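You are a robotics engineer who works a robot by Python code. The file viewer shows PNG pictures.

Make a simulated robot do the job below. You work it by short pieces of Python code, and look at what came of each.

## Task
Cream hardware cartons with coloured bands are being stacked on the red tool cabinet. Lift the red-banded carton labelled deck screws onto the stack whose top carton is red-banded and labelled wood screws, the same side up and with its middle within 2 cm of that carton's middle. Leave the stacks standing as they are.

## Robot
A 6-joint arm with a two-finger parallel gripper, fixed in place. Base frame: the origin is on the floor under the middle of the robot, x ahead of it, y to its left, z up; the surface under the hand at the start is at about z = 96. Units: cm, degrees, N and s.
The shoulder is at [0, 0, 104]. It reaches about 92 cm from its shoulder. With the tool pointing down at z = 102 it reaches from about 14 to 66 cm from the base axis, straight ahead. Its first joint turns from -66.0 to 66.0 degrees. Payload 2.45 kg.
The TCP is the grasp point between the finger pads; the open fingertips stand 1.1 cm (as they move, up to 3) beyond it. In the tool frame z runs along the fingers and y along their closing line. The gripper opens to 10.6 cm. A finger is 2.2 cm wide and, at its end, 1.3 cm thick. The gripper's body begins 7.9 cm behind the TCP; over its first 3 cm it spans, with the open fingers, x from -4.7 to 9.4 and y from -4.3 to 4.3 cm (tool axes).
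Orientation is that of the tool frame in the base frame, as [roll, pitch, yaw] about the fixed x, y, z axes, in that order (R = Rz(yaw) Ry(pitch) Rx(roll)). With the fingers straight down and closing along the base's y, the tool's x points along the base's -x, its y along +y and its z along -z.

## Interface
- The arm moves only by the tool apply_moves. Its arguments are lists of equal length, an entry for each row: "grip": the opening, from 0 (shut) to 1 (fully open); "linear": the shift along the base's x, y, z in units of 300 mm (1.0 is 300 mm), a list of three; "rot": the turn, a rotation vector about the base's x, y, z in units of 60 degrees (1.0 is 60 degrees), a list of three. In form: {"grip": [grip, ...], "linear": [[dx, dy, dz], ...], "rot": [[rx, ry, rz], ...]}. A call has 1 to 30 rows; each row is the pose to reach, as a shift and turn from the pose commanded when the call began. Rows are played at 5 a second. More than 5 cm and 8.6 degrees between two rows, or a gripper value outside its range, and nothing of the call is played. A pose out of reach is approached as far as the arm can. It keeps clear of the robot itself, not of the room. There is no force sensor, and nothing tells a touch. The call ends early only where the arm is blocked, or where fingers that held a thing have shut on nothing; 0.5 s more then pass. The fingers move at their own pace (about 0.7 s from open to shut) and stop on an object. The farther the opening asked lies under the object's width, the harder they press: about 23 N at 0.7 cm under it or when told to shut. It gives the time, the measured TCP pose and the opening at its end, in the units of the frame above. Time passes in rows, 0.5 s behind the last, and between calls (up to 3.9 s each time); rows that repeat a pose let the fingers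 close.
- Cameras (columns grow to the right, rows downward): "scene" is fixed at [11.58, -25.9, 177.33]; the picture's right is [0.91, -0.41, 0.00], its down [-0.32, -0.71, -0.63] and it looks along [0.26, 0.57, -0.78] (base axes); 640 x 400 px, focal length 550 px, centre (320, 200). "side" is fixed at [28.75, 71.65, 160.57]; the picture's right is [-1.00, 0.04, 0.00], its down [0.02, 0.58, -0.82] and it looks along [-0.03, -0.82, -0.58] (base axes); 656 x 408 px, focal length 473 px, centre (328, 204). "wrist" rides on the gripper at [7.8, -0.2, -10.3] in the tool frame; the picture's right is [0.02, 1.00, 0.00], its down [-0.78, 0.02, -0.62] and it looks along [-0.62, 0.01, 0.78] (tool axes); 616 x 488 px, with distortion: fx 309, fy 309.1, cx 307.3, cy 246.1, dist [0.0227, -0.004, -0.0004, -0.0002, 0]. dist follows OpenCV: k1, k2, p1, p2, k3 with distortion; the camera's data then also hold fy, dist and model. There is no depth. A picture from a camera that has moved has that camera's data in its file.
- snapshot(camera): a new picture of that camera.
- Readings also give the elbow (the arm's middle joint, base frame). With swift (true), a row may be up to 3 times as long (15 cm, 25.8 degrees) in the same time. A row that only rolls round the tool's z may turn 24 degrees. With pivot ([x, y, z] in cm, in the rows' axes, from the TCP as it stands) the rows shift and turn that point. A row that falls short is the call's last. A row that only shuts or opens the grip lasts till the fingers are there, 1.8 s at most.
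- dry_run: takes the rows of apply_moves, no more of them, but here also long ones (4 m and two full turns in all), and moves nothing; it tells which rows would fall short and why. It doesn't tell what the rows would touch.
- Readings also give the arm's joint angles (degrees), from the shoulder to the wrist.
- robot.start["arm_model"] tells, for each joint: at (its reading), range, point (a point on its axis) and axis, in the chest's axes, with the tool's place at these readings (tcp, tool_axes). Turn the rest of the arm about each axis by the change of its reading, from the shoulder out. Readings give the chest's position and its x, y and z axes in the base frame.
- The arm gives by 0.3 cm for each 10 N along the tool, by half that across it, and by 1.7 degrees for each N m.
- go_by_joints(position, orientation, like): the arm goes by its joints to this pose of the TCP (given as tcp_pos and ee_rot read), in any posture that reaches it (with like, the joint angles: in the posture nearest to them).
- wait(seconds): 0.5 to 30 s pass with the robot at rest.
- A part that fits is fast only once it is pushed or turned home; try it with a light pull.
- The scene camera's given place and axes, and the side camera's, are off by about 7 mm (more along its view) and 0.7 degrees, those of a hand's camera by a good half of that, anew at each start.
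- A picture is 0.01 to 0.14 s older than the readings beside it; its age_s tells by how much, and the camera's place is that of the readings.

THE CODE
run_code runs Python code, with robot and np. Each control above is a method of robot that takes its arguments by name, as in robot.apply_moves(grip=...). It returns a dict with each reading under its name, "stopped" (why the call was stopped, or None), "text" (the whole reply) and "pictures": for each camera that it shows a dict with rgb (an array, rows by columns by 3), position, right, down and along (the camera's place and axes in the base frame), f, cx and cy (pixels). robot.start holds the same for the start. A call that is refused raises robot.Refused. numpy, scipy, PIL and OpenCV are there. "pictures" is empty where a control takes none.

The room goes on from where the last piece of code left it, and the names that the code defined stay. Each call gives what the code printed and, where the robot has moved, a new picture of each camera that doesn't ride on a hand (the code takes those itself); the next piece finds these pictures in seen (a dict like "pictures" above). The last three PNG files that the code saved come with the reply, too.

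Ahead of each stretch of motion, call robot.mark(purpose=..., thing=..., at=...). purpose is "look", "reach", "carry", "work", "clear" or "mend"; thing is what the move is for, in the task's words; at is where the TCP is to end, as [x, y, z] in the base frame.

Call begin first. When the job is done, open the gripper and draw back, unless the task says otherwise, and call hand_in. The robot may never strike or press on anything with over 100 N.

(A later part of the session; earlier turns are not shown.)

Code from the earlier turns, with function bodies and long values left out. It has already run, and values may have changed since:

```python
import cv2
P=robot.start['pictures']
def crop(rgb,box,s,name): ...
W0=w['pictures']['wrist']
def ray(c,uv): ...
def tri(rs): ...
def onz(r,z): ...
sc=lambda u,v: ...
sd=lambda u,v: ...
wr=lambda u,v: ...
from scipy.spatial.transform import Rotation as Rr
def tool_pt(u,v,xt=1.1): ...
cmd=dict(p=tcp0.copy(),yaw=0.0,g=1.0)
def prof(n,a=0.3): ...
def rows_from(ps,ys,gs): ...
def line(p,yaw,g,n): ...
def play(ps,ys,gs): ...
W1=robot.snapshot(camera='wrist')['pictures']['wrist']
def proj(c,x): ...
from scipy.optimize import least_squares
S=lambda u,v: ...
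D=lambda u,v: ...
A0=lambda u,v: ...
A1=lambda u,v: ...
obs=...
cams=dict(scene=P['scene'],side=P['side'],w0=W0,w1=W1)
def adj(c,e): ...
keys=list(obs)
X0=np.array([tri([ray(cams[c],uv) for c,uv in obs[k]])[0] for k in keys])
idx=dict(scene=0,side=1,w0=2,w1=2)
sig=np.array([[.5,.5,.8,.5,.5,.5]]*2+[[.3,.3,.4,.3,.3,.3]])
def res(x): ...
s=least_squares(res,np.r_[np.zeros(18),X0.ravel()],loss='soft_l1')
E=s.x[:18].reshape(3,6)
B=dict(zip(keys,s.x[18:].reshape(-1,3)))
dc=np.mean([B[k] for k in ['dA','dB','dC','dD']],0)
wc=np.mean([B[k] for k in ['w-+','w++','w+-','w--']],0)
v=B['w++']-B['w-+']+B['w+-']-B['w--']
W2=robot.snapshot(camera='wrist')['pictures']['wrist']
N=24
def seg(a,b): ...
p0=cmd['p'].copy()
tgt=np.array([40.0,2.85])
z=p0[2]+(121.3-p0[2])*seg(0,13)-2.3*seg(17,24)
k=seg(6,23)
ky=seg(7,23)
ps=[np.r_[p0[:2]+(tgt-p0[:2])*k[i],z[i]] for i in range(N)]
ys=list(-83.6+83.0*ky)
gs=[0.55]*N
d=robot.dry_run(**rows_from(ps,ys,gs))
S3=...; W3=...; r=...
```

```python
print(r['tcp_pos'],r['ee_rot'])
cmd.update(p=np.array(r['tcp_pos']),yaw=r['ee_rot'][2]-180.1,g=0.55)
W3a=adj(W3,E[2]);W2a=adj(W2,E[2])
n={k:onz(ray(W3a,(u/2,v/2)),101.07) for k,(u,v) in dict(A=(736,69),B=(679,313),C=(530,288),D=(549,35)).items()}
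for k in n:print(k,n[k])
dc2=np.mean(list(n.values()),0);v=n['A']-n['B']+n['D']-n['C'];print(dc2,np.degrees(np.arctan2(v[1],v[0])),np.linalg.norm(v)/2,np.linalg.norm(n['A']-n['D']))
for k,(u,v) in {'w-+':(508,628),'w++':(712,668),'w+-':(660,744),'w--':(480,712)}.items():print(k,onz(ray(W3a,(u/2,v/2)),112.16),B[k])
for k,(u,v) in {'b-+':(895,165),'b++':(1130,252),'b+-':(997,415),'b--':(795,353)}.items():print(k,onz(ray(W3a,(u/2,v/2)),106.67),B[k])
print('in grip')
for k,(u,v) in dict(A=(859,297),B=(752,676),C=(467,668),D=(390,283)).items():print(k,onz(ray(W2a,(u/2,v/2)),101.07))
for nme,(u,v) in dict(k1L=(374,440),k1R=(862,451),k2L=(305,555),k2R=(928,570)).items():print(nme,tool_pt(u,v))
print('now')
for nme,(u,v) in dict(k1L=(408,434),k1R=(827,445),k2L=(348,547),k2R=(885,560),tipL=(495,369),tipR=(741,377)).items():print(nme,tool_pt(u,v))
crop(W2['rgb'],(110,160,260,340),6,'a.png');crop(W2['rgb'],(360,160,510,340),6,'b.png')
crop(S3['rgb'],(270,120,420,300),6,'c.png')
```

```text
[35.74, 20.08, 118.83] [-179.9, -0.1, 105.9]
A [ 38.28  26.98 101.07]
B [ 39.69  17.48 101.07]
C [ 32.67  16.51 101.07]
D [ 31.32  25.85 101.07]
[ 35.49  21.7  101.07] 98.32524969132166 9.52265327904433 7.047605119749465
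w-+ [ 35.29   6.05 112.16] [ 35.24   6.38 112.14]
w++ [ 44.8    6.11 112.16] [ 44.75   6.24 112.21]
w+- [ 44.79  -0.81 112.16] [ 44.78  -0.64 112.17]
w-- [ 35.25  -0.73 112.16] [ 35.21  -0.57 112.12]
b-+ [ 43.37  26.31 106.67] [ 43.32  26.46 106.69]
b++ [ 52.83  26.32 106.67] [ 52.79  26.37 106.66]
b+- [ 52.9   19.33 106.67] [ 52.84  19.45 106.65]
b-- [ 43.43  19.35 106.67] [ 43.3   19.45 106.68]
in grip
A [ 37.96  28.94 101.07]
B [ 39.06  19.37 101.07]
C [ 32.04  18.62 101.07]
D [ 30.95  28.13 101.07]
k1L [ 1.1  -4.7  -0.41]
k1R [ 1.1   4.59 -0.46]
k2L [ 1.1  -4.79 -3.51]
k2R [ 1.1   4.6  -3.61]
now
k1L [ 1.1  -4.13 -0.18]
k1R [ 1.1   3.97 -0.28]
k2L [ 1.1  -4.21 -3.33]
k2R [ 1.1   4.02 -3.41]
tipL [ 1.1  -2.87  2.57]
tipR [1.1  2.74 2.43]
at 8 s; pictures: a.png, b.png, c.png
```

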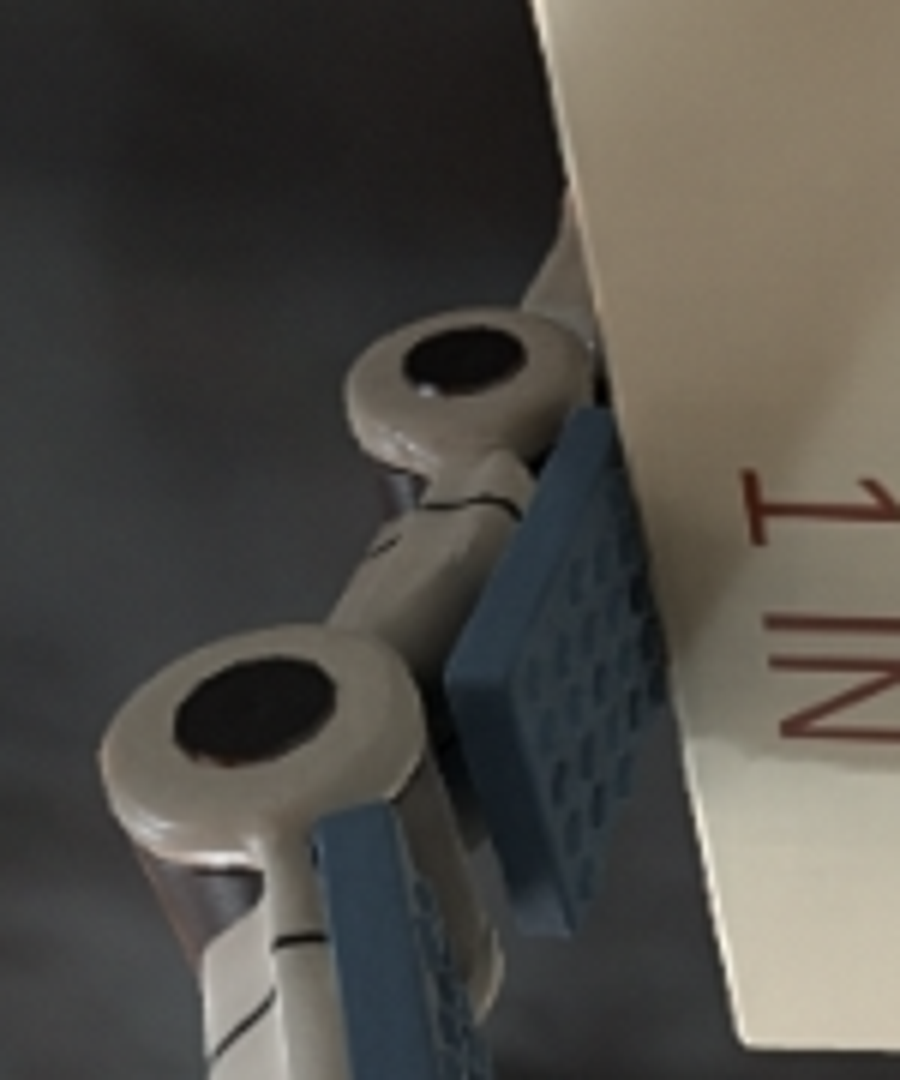

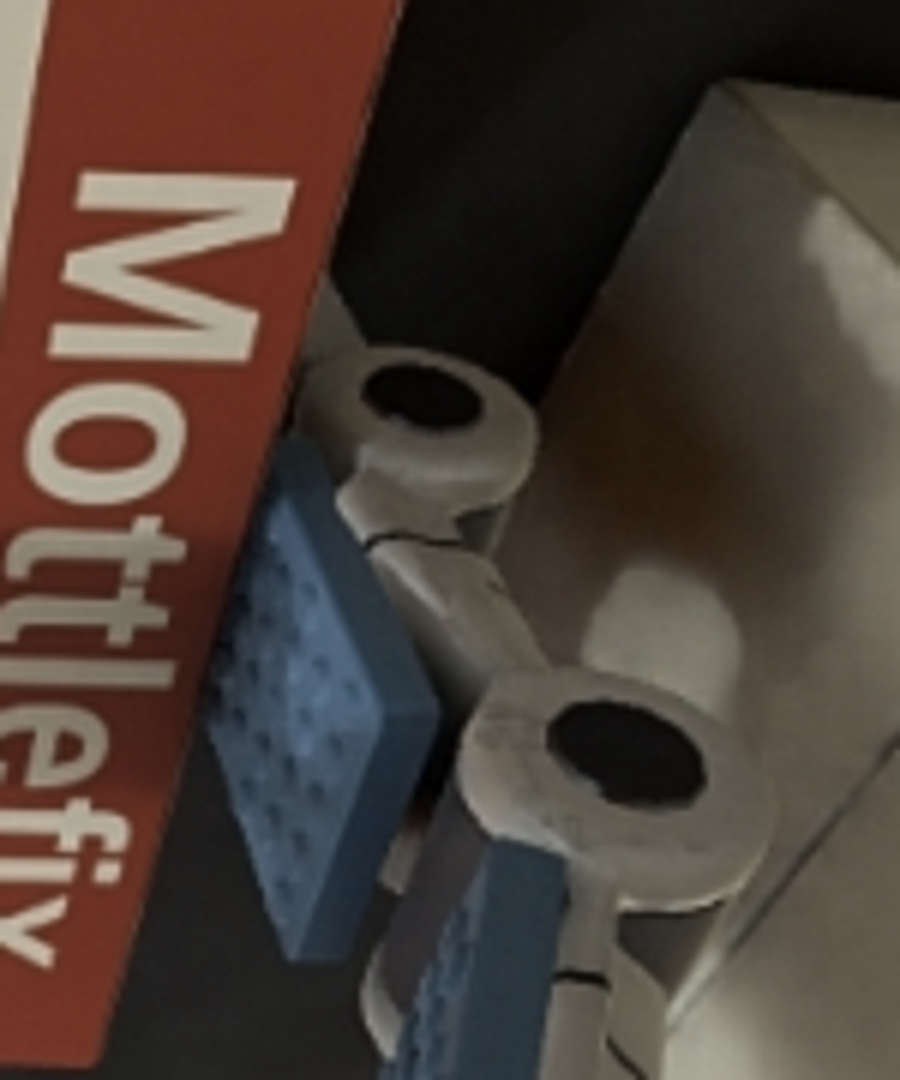

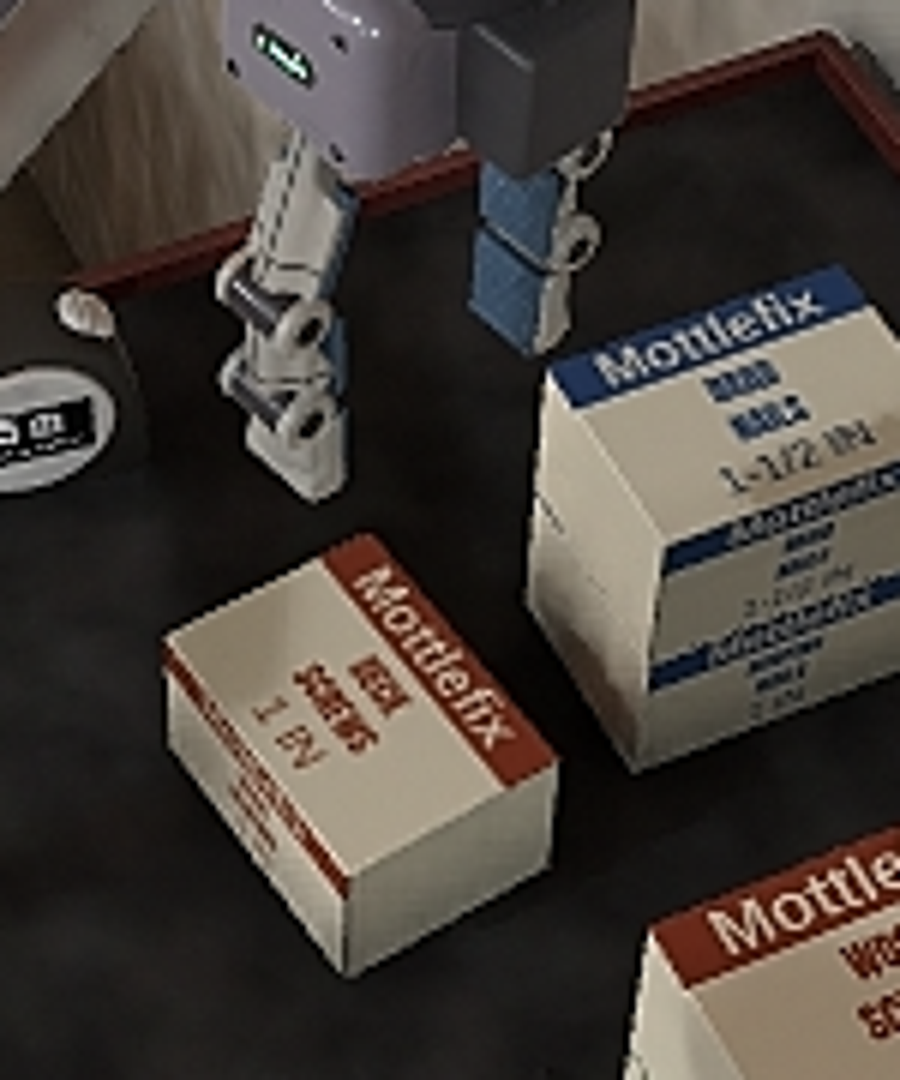

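```python
N=14
p0=cmd['p'].copy();g=np.array([35.47,21.75,98.7]);y0=cmd['yaw']
kz=seg(0,14);k=seg(0,6)
ps=[np.r_[p0[:2]+(g[:2]-p0[:2])*k[i],p0[2]+(g[2]-p0[2])*kz[i]] for i in range(N)]
ys=list(y0+(-81.75-y0)*k);gs=[0.7]+[0.88]*(N-1)
ps+=[ps[-1]]*2;ys+=[ys[-1]]*2;gs+=[0.88,0.0]
robot.mark(purpose='mend',thing='grip the slipped deck screws carton again',at=g.tolist())
r=play(ps,ys,gs)
W4=robot.snapshot(camera='wrist')['pictures']['wrist']
crop(W4['rgb'],(0,0,616,488),2,'c.png')
D4=robot.snapshot(camera='side')['pictures']['side'];crop(D4['rgb'],(200,280,330,408),7,'b.png')
```

```text
time_s: 12.7
tcp_pos: [35.33, 21.8, 98.63]
ee_rot: [179.9, 0.0, 98.5]
gripper_width: 6.98
joint angles: [-31.7, 11.2, 0.0, 117.5, 0.0, 89.9, 113.2]
elbow: [5.09, 3.46, 134.7]
joints allow a turn about the tool's z of: [50.0, -280.0]
chest position: [0.03, -0.07, 104.04]
chest axes: [[1.0, 0.0, 0.0], [0.0, 1.0, 0.0], [0.0, 0.0, 1.0]]
at 13 s; pictures: scene, side, c.png, b.png
```

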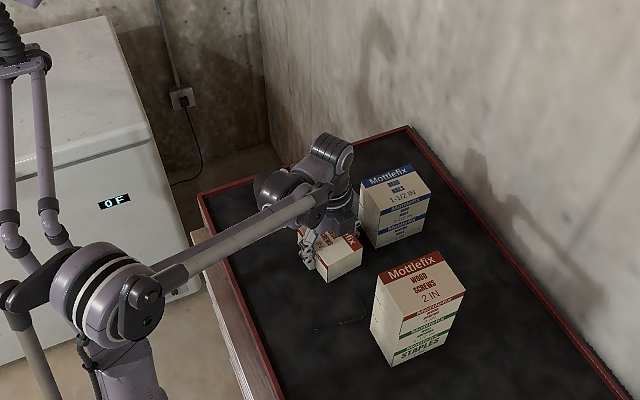

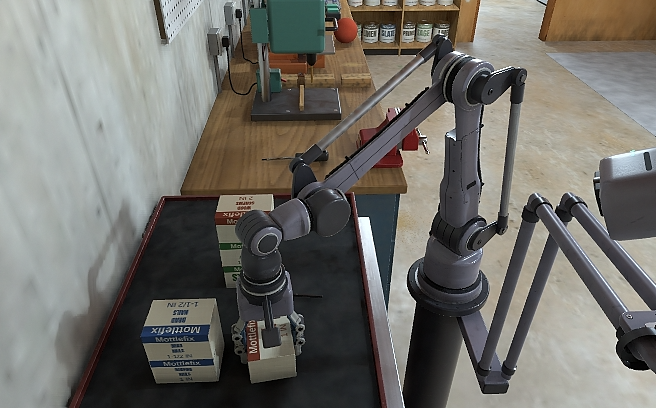

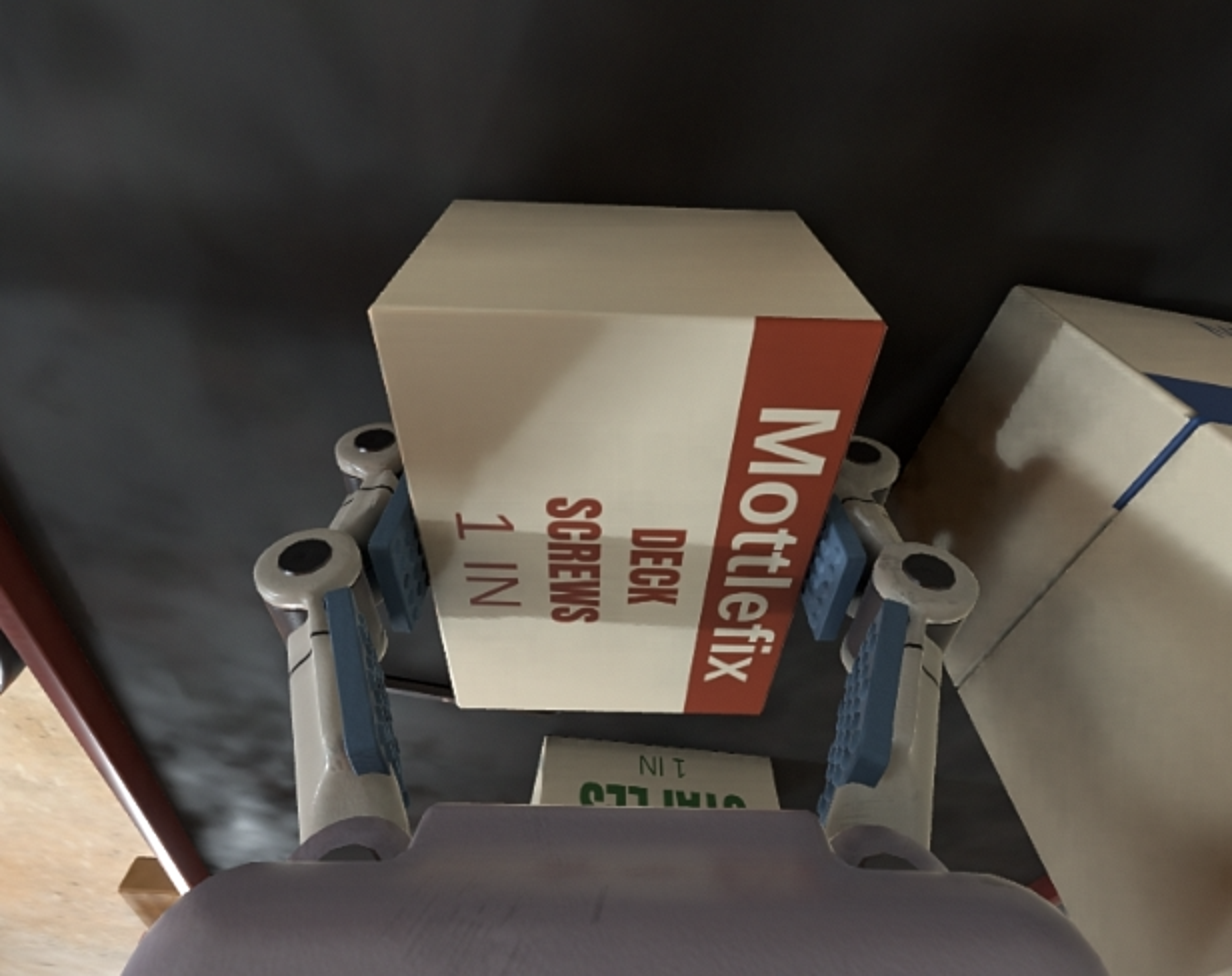

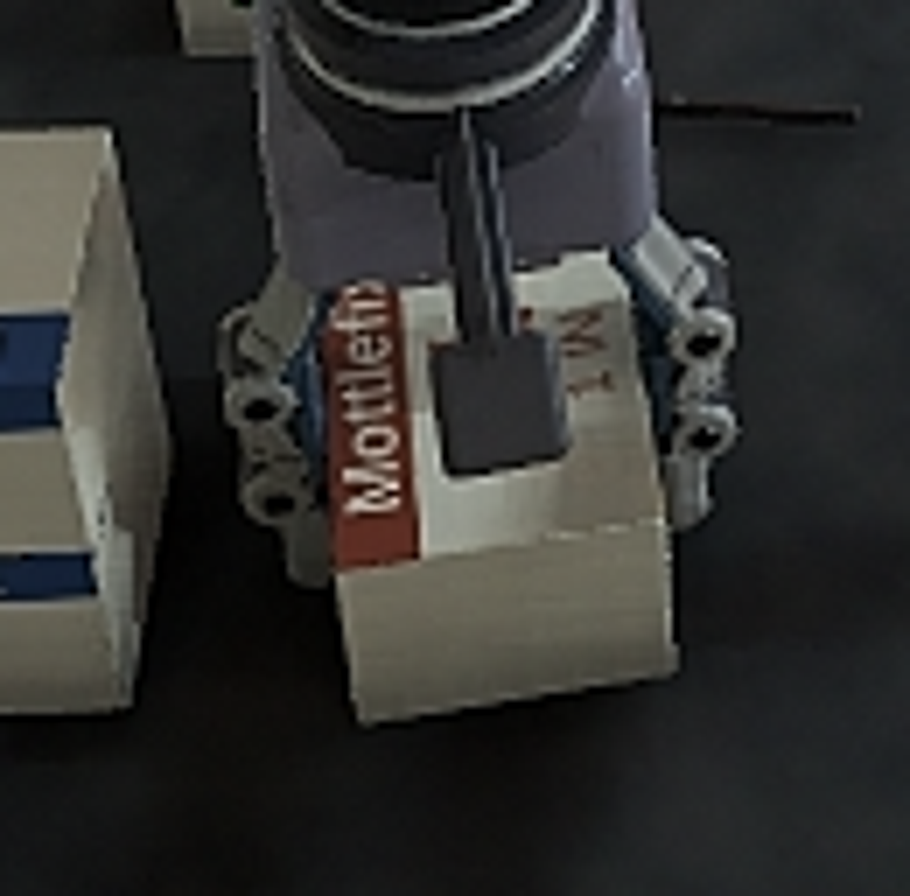

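```python
robot.mark(purpose='carry',thing='deck screws carton onto the wood screws stack',at=[40.0,2.8,115.2])
r=play(*line(cmd['p']+[0,0,3],cmd['yaw'],0.0,4))
W5=robot.snapshot(camera='wrist')['pictures']['wrist']
crop(W5['rgb'],(0,0,616,488),2,'c.png')
def flow(a,b):
    ga,gb=[cv2.cvtColor(w['rgb'],cv2.COLOR_RGB2GRAY) for w in (a,b)]
    p=np.array([[400,212],[365,330],[330,280],[285,280],[245,295]],np.float32)[:,None]
    q,st,_=cv2.calcOpticalFlowPyrLK(ga,gb,p,None,winSize=(25,25),maxLevel=2);print((q-p)[:,0])
flow(W4,W5)
```

```text
time_s: 13.8
tcp_pos: [35.53, 21.82, 101.85]
ee_rot: [179.9, 0.0, 98.5]
gripper_width: 6.98
joint angles: [-31.5, 8.8, 0.0, 111.3, 0.0, 89.9, 113.0]
elbow: [4.21, 2.55, 134.9]
joints allow a turn about the tool's z of: [60.0, -280.0]
chest position: [0.03, -0.07, 104.04]
chest axes: [[1.0, 0.0, 0.0], [0.0, 1.0, 0.0], [0.0, 0.0, 1.0]]
[[-0.03 -0.  ]
 [ 0.01 -0.01]
 [ 0.04 -0.01]
 [-0.01 -0.01]
 [ 0.01 -0.  ]]
at 14 s; pictures: scene, side, c.png
```

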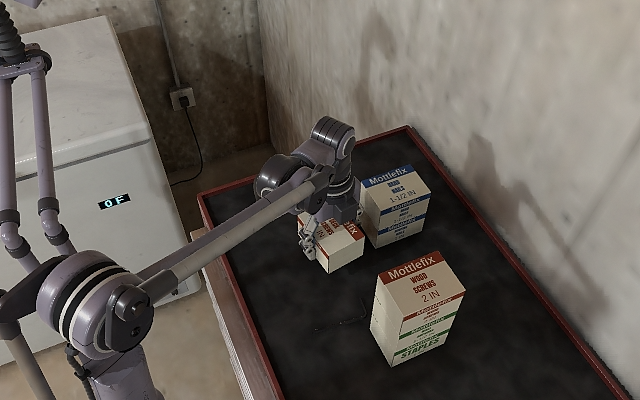

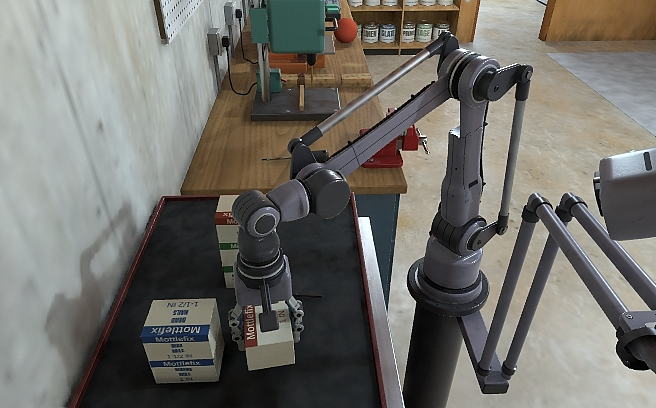

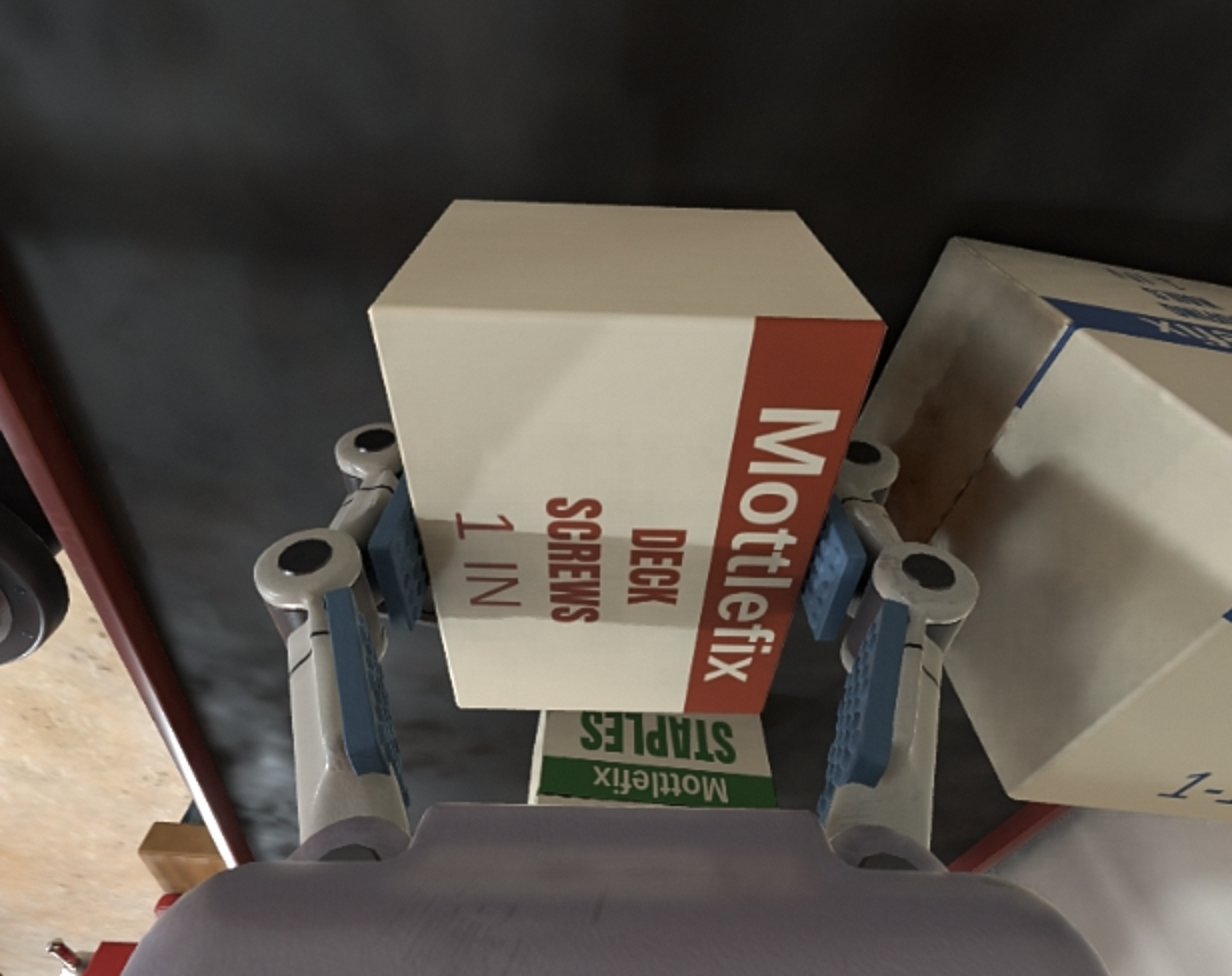

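```python
N=29
p0=cmd['p'].copy();tgt=np.array([39.95,2.78]);y0=cmd['yaw']
z=p0[2]+(119.2-p0[2])*seg(0,14)-2.0*seg(22,29)
k=seg(8,28);ky=seg(8,28)
ps=[np.r_[p0[:2]+(tgt-p0[:2])*k[i],z[i]] for i in range(N)]
ys=list(y0+(-0.6-y0)*ky);gs=[0.0]*N
r=play(ps,ys,gs)
W6=robot.snapshot(camera='wrist')['pictures']['wrist'];flow(W4,W6)
crop(W6['rgb'],(0,0,616,488),2,'c.png')
S6=robot.snapshot(camera='scene')['pictures']['scene'];D6=robot.snapshot(camera='side')['pictures']['side']
crop(S6['rgb'],(330,180,510,380),5,'a.png');crop(D6['rgb'],(170,110,330,300),5,'b.png')
```

```text
time_s: 19.8
tcp_pos: [39.96, 2.83, 117.21]
ee_rot: [179.9, 0.1, 179.7]
gripper_width: 6.98
joint angles: [-4.1, 3.0, 0.0, 80.7, 0.0, 90.0, 4.6]
elbow: [1.42, -0.05, 135.22]
joints allow a turn about the tool's z of: [160.0, -170.0]
chest position: [0.03, -0.07, 104.04]
chest axes: [[1.0, 0.0, 0.0], [0.0, 1.0, 0.0], [0.0, 0.0, 1.0]]
[[  0.41  -0.05]
 [ -0.01  -0.01]
 [ -0.32  -0.04]
 [  0.45   0.05]
 [-41.27   8.14]]
at 20 s; pictures: scene, side, c.png, a.png, b.png
```

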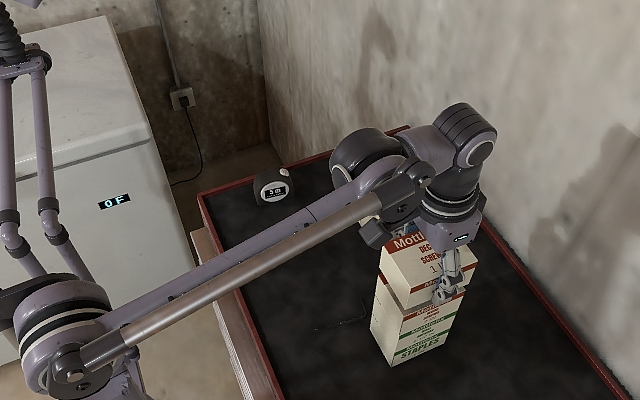

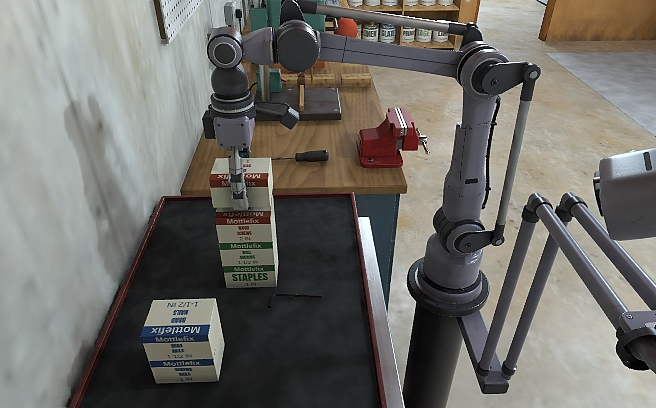

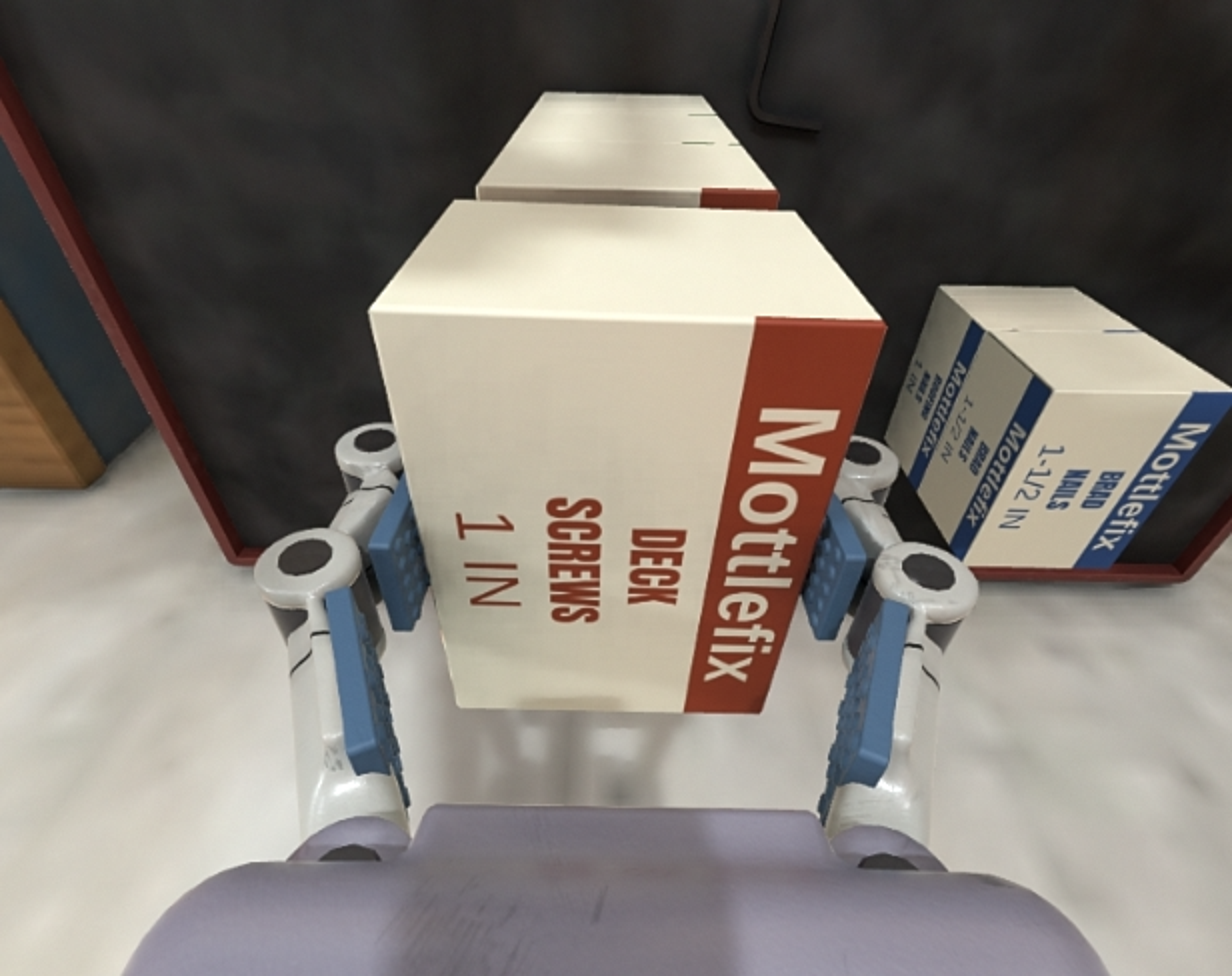

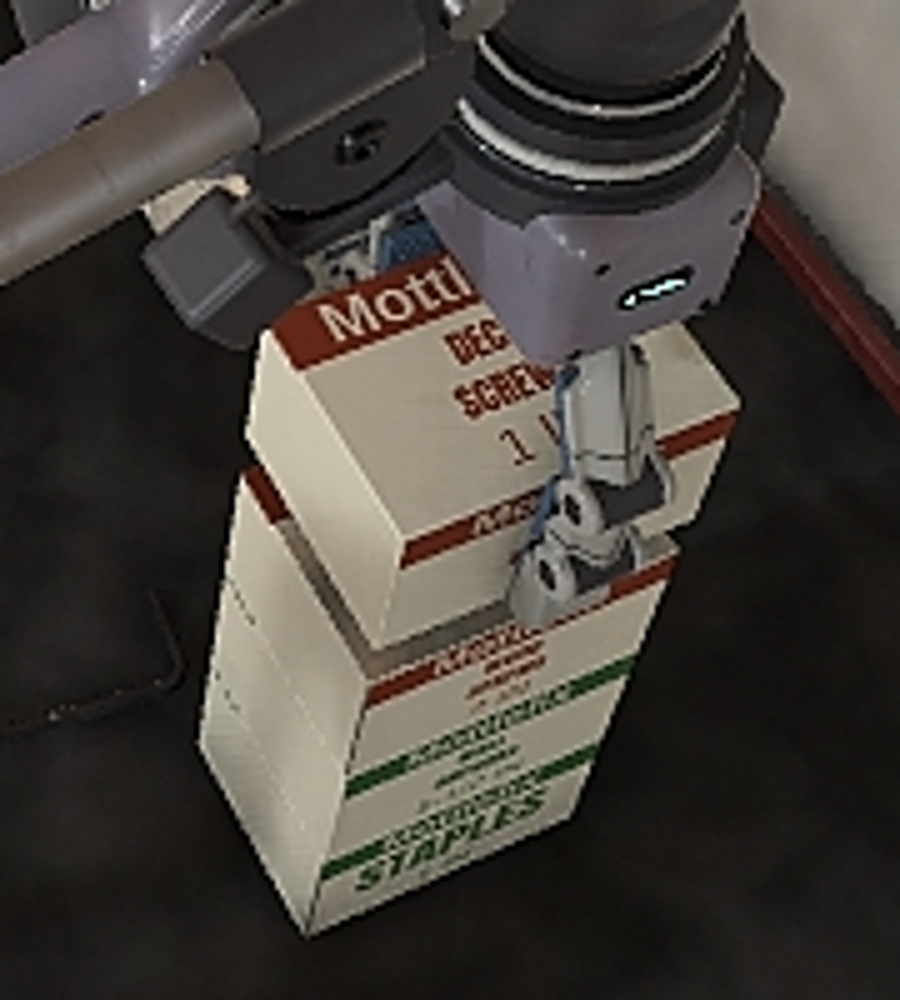

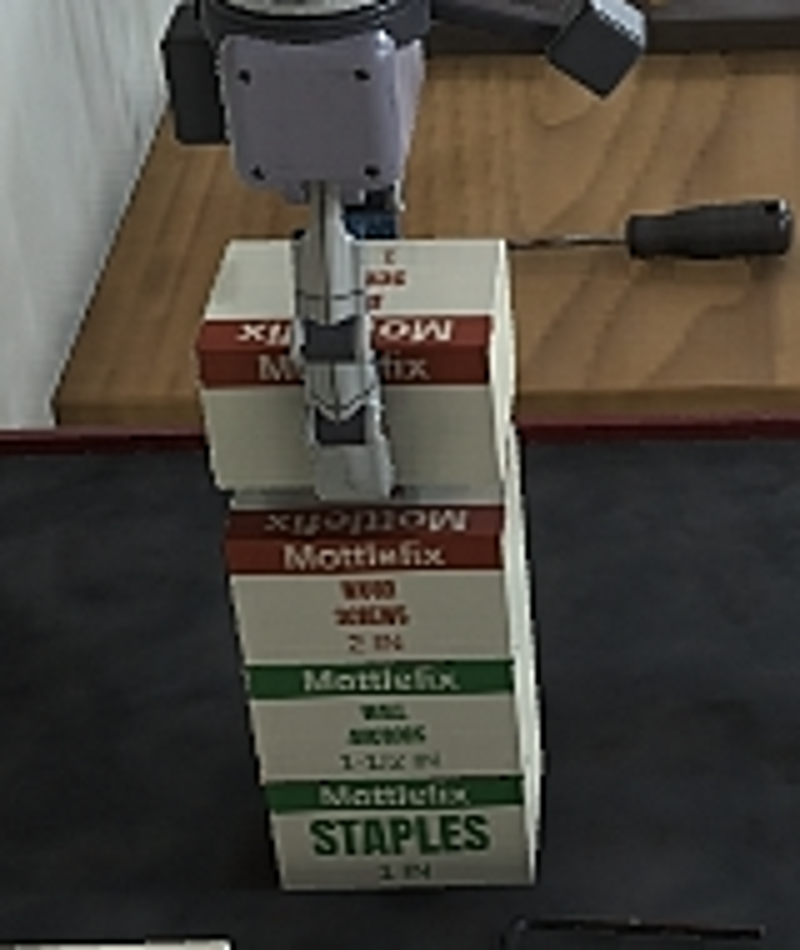

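```python
W6a=adj(W6,E[2]);Sa=adj(P['scene'],E[0]);Da=adj(P['side'],E[1])
s6=lambda u,v:ray(Sa,(330+u/5,180+v/5));d6=lambda u,v:ray(Da,(170+u/5,110+v/5));w6=lambda u,v:ray(W6a,(u/2,v/2))
for k,rs in {'wood -+':[s6(241,473),d6(503,533),w6(779,191)],'wood --':[s6(368,685),w6(476,184)],
 'deck bot -+':[s6(245,437),d6(501,486),w6(795,211)],'deck bot --':[s6(376,650),w6(455,200)],
 'deck top -+':[s6(268,323),d6(490,339),w6(887,323)],'deck top --':[s6(402,543),d6(505,240),w6(369,309)],
 'deck top +-':[s6(742,403),d6(228,241)]}.items():print(k,*tri(rs))
```

```text
wood -+ [ 35.28   6.42 112.28] [0.13, 0.04, 0.16]
wood -- [ 35.4   -0.46 111.8 ] [0.09, 0.09]
deck bot -+ [ 35.21   6.37 114.22] [0.12, 0.03, 0.14]
deck bot -- [ 35.28  -0.52 113.91] [0.06, 0.06]
deck top -+ [ 35.17   6.21 119.94] [0.16, 0.01, 0.16]
deck top -- [ 35.14  -0.57 119.69] [0.12, 0.08, 0.18]
deck top +- [ 44.59  -0.8  119.78] [0.01, 0.01]
at 20 s; pictures: none, as the robot has not moved
```

```python
robot.mark(purpose='carry',thing='deck screws carton onto the wood screws stack',at=[40.03,2.83,115.15])
r=play(*line([40.03,2.83,115.15],cmd['yaw'],0.0,5))
if r['stopped'] is None and abs(r['tcp_pos'][2]-115.15)<0.4:
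    robot.mark(purpose='clear',thing='deck screws carton, set on the stack',at=[40.03,2.83,130.0])
    ps,ys,gs=line([40.03,2.83,130.0],cmd['yaw'],1.0,9)
    r=play([cmd['p'].copy()]+ps,[cmd['yaw']]+ys,[1.0]*10)
W7=robot.snapshot(camera='wrist')['pictures']['wrist']
crop(W7['rgb'],(0,0,616,488),2,'c.png')
S7=robot.snapshot(camera='scene')['pictures']['scene'];D7=robot.snapshot(camera='side')['pictures']['side']
crop(S7['rgb'],(330,180,510,380),5,'a.png');crop(D7['rgb'],(170,110,330,300),5,'b.png')
```

```text
time_s: 21.1
tcp_pos: [40.14, 3.05, 115.21]
ee_rot: [179.9, 0.1, 179.6]
gripper_width: 6.98
joint angles: [-4.2, 2.7, 0.0, 84.8, 0.0, 90.0, 4.7]
elbow: [1.61, -0.04, 135.3]
joints allow a turn about the tool's z of: [160.0, -170.0]
chest position: [0.03, -0.07, 104.04]
chest axes: [[1.0, 0.0, 0.0], [0.0, 1.0, 0.0], [0.0, 0.0, 1.0]]
time_s: 23.9
tcp_pos: [40.09, 2.87, 129.9]
ee_rot: [179.8, 0.1, 179.6]
gripper_width: 10.58
joint angles: [-4.1, 14.7, 0.0, 50.4, 0.1, 90.0, 4.5]
elbow: [7.77, 0.73, 134.0]
joints allow a turn about the tool's z of: [160.0, -170.0]
chest position: [0.03, -0.07, 104.04]
chest axes: [[1.0, 0.0, 0.0], [0.0, 1.0, 0.0], [0.0, 0.0, 1.0]]
at 24 s; pictures: scene, side, c.png, a.png, b.png
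```

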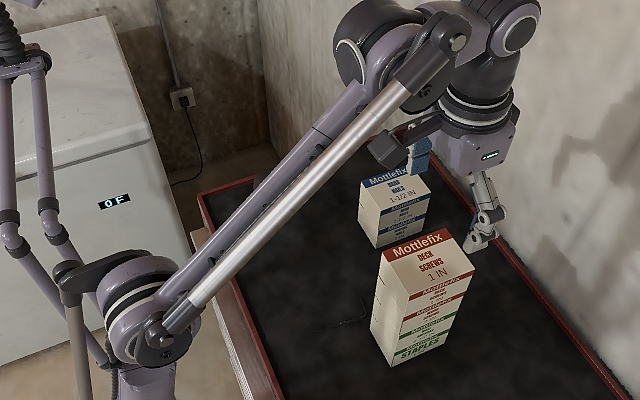

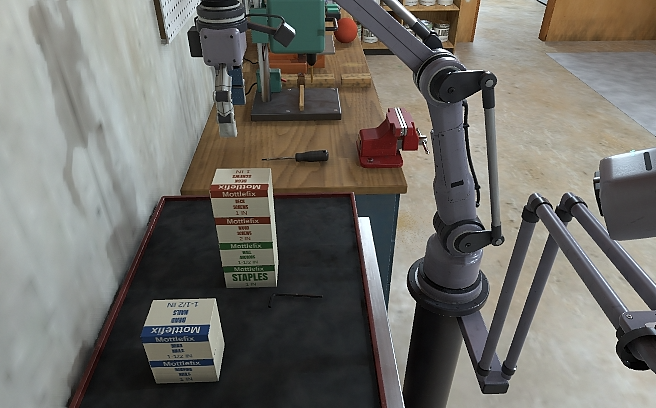

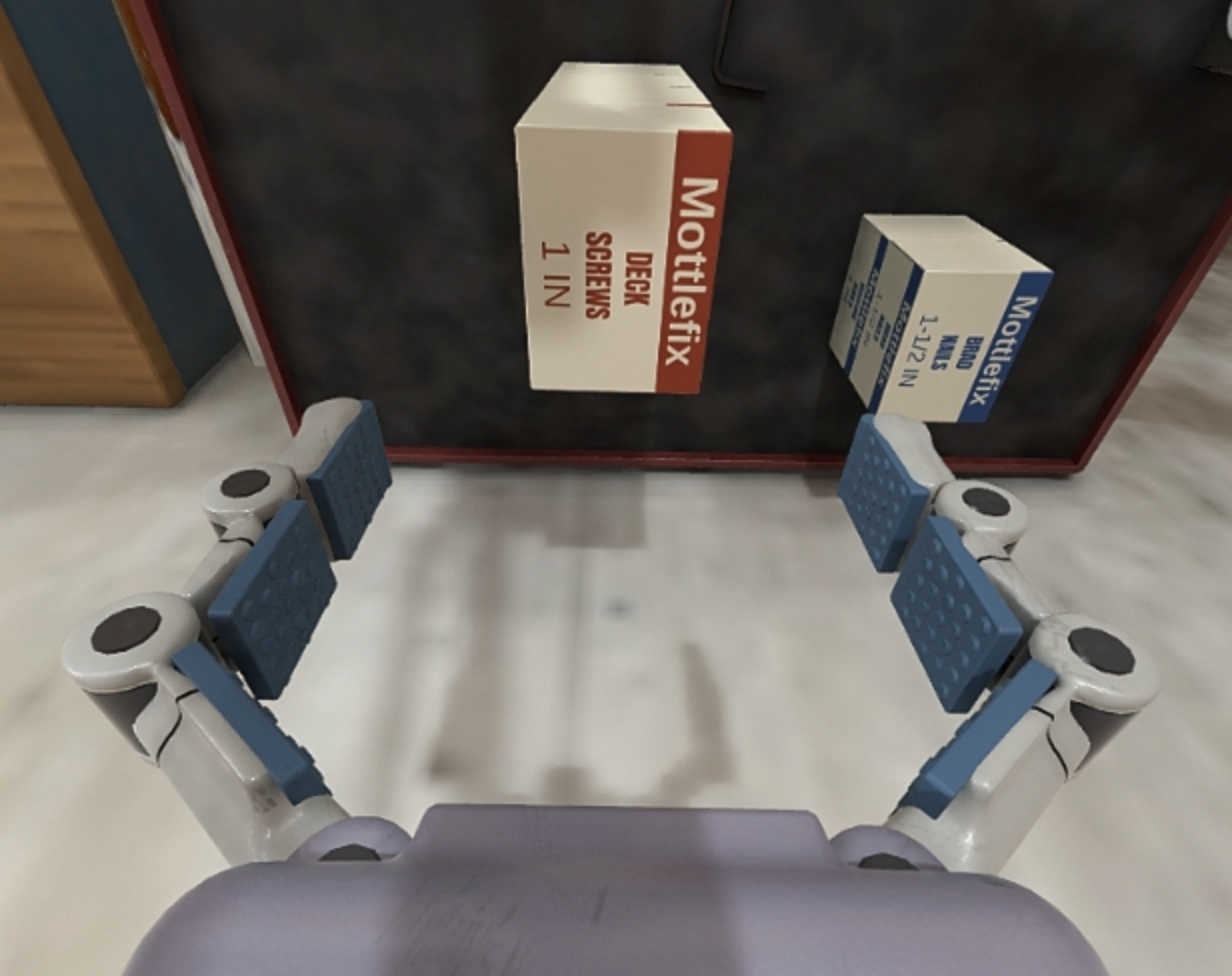

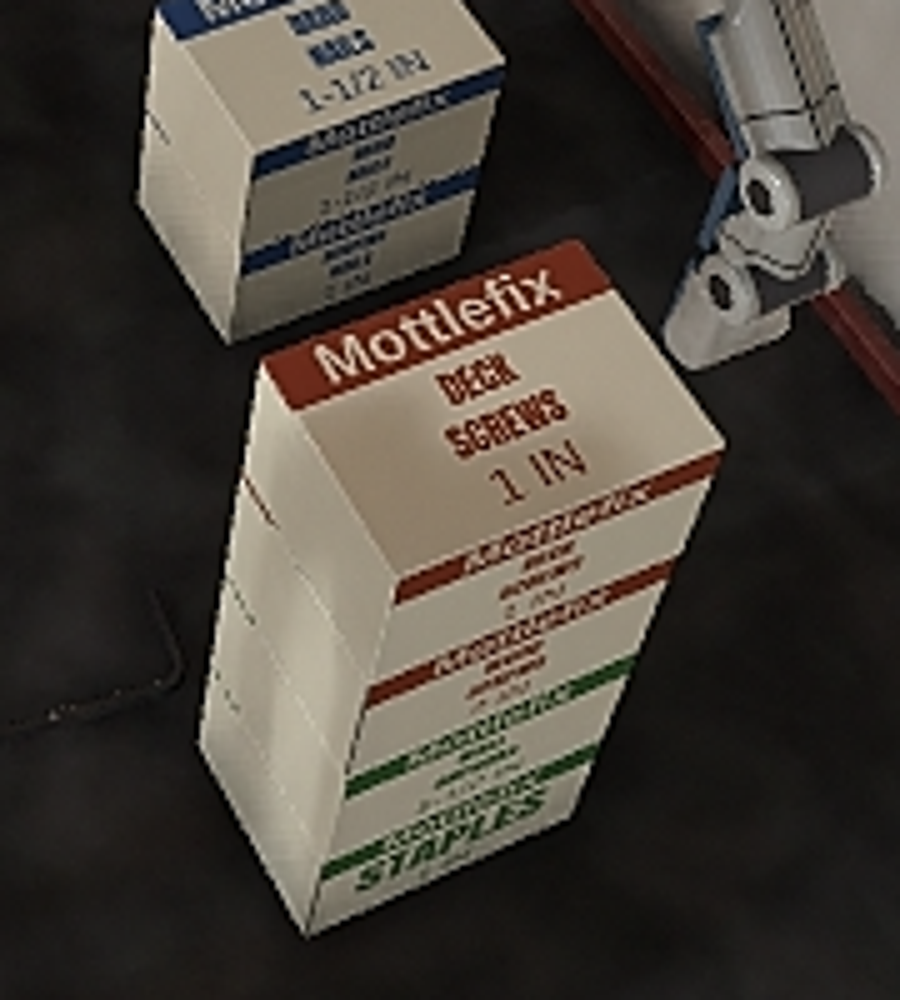

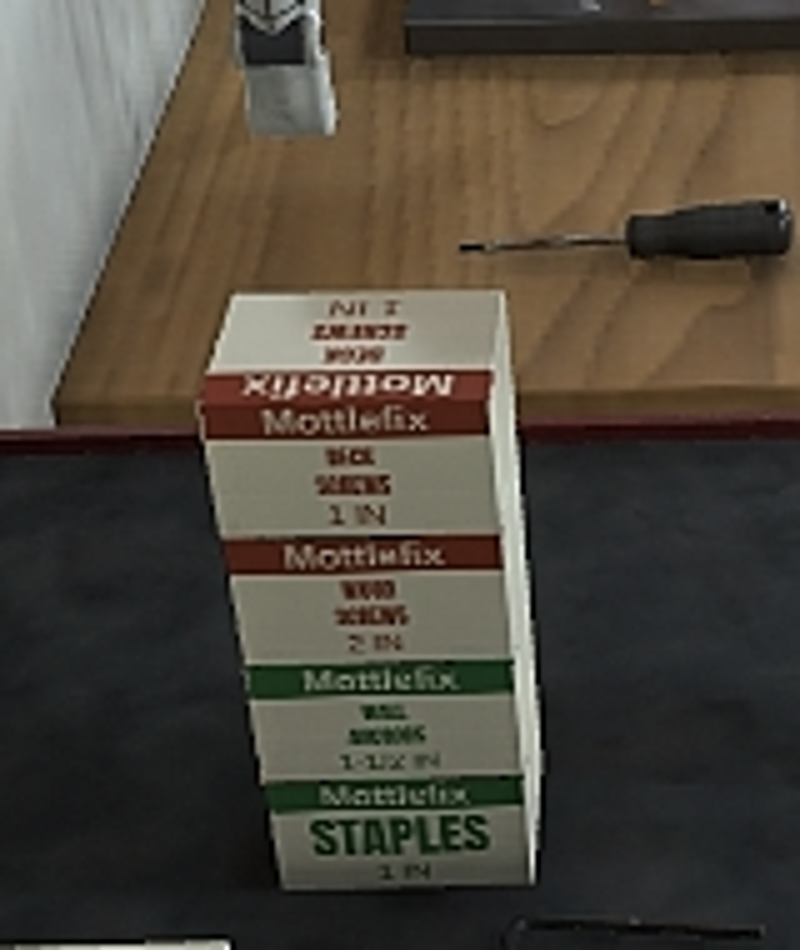

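```python
W7a=adj(W7,E[2]);w7=lambda u,v:ray(W7a,(u/2,v/2))
c=[tri(rs)[0] for rs in [[s6(260,358),d6(490,397),w7(733,133)],[s6(577,238),d6(198,400),w7(700,395)],[s6(727,445),d6(232,294),w7(530,389)],[s6(397,581),d6(504,291),w7(514,126)]]]
m=np.mean(c,0);print(m,wc,m-wc)
```

```text
[ 40.01   2.87 117.75] [ 39.99   2.85 112.16] [0.01 0.02 5.59]
at 24 s; pictures: none, as the robot has not moved
```

Request:
hand_in()

```text
Handed in.
```

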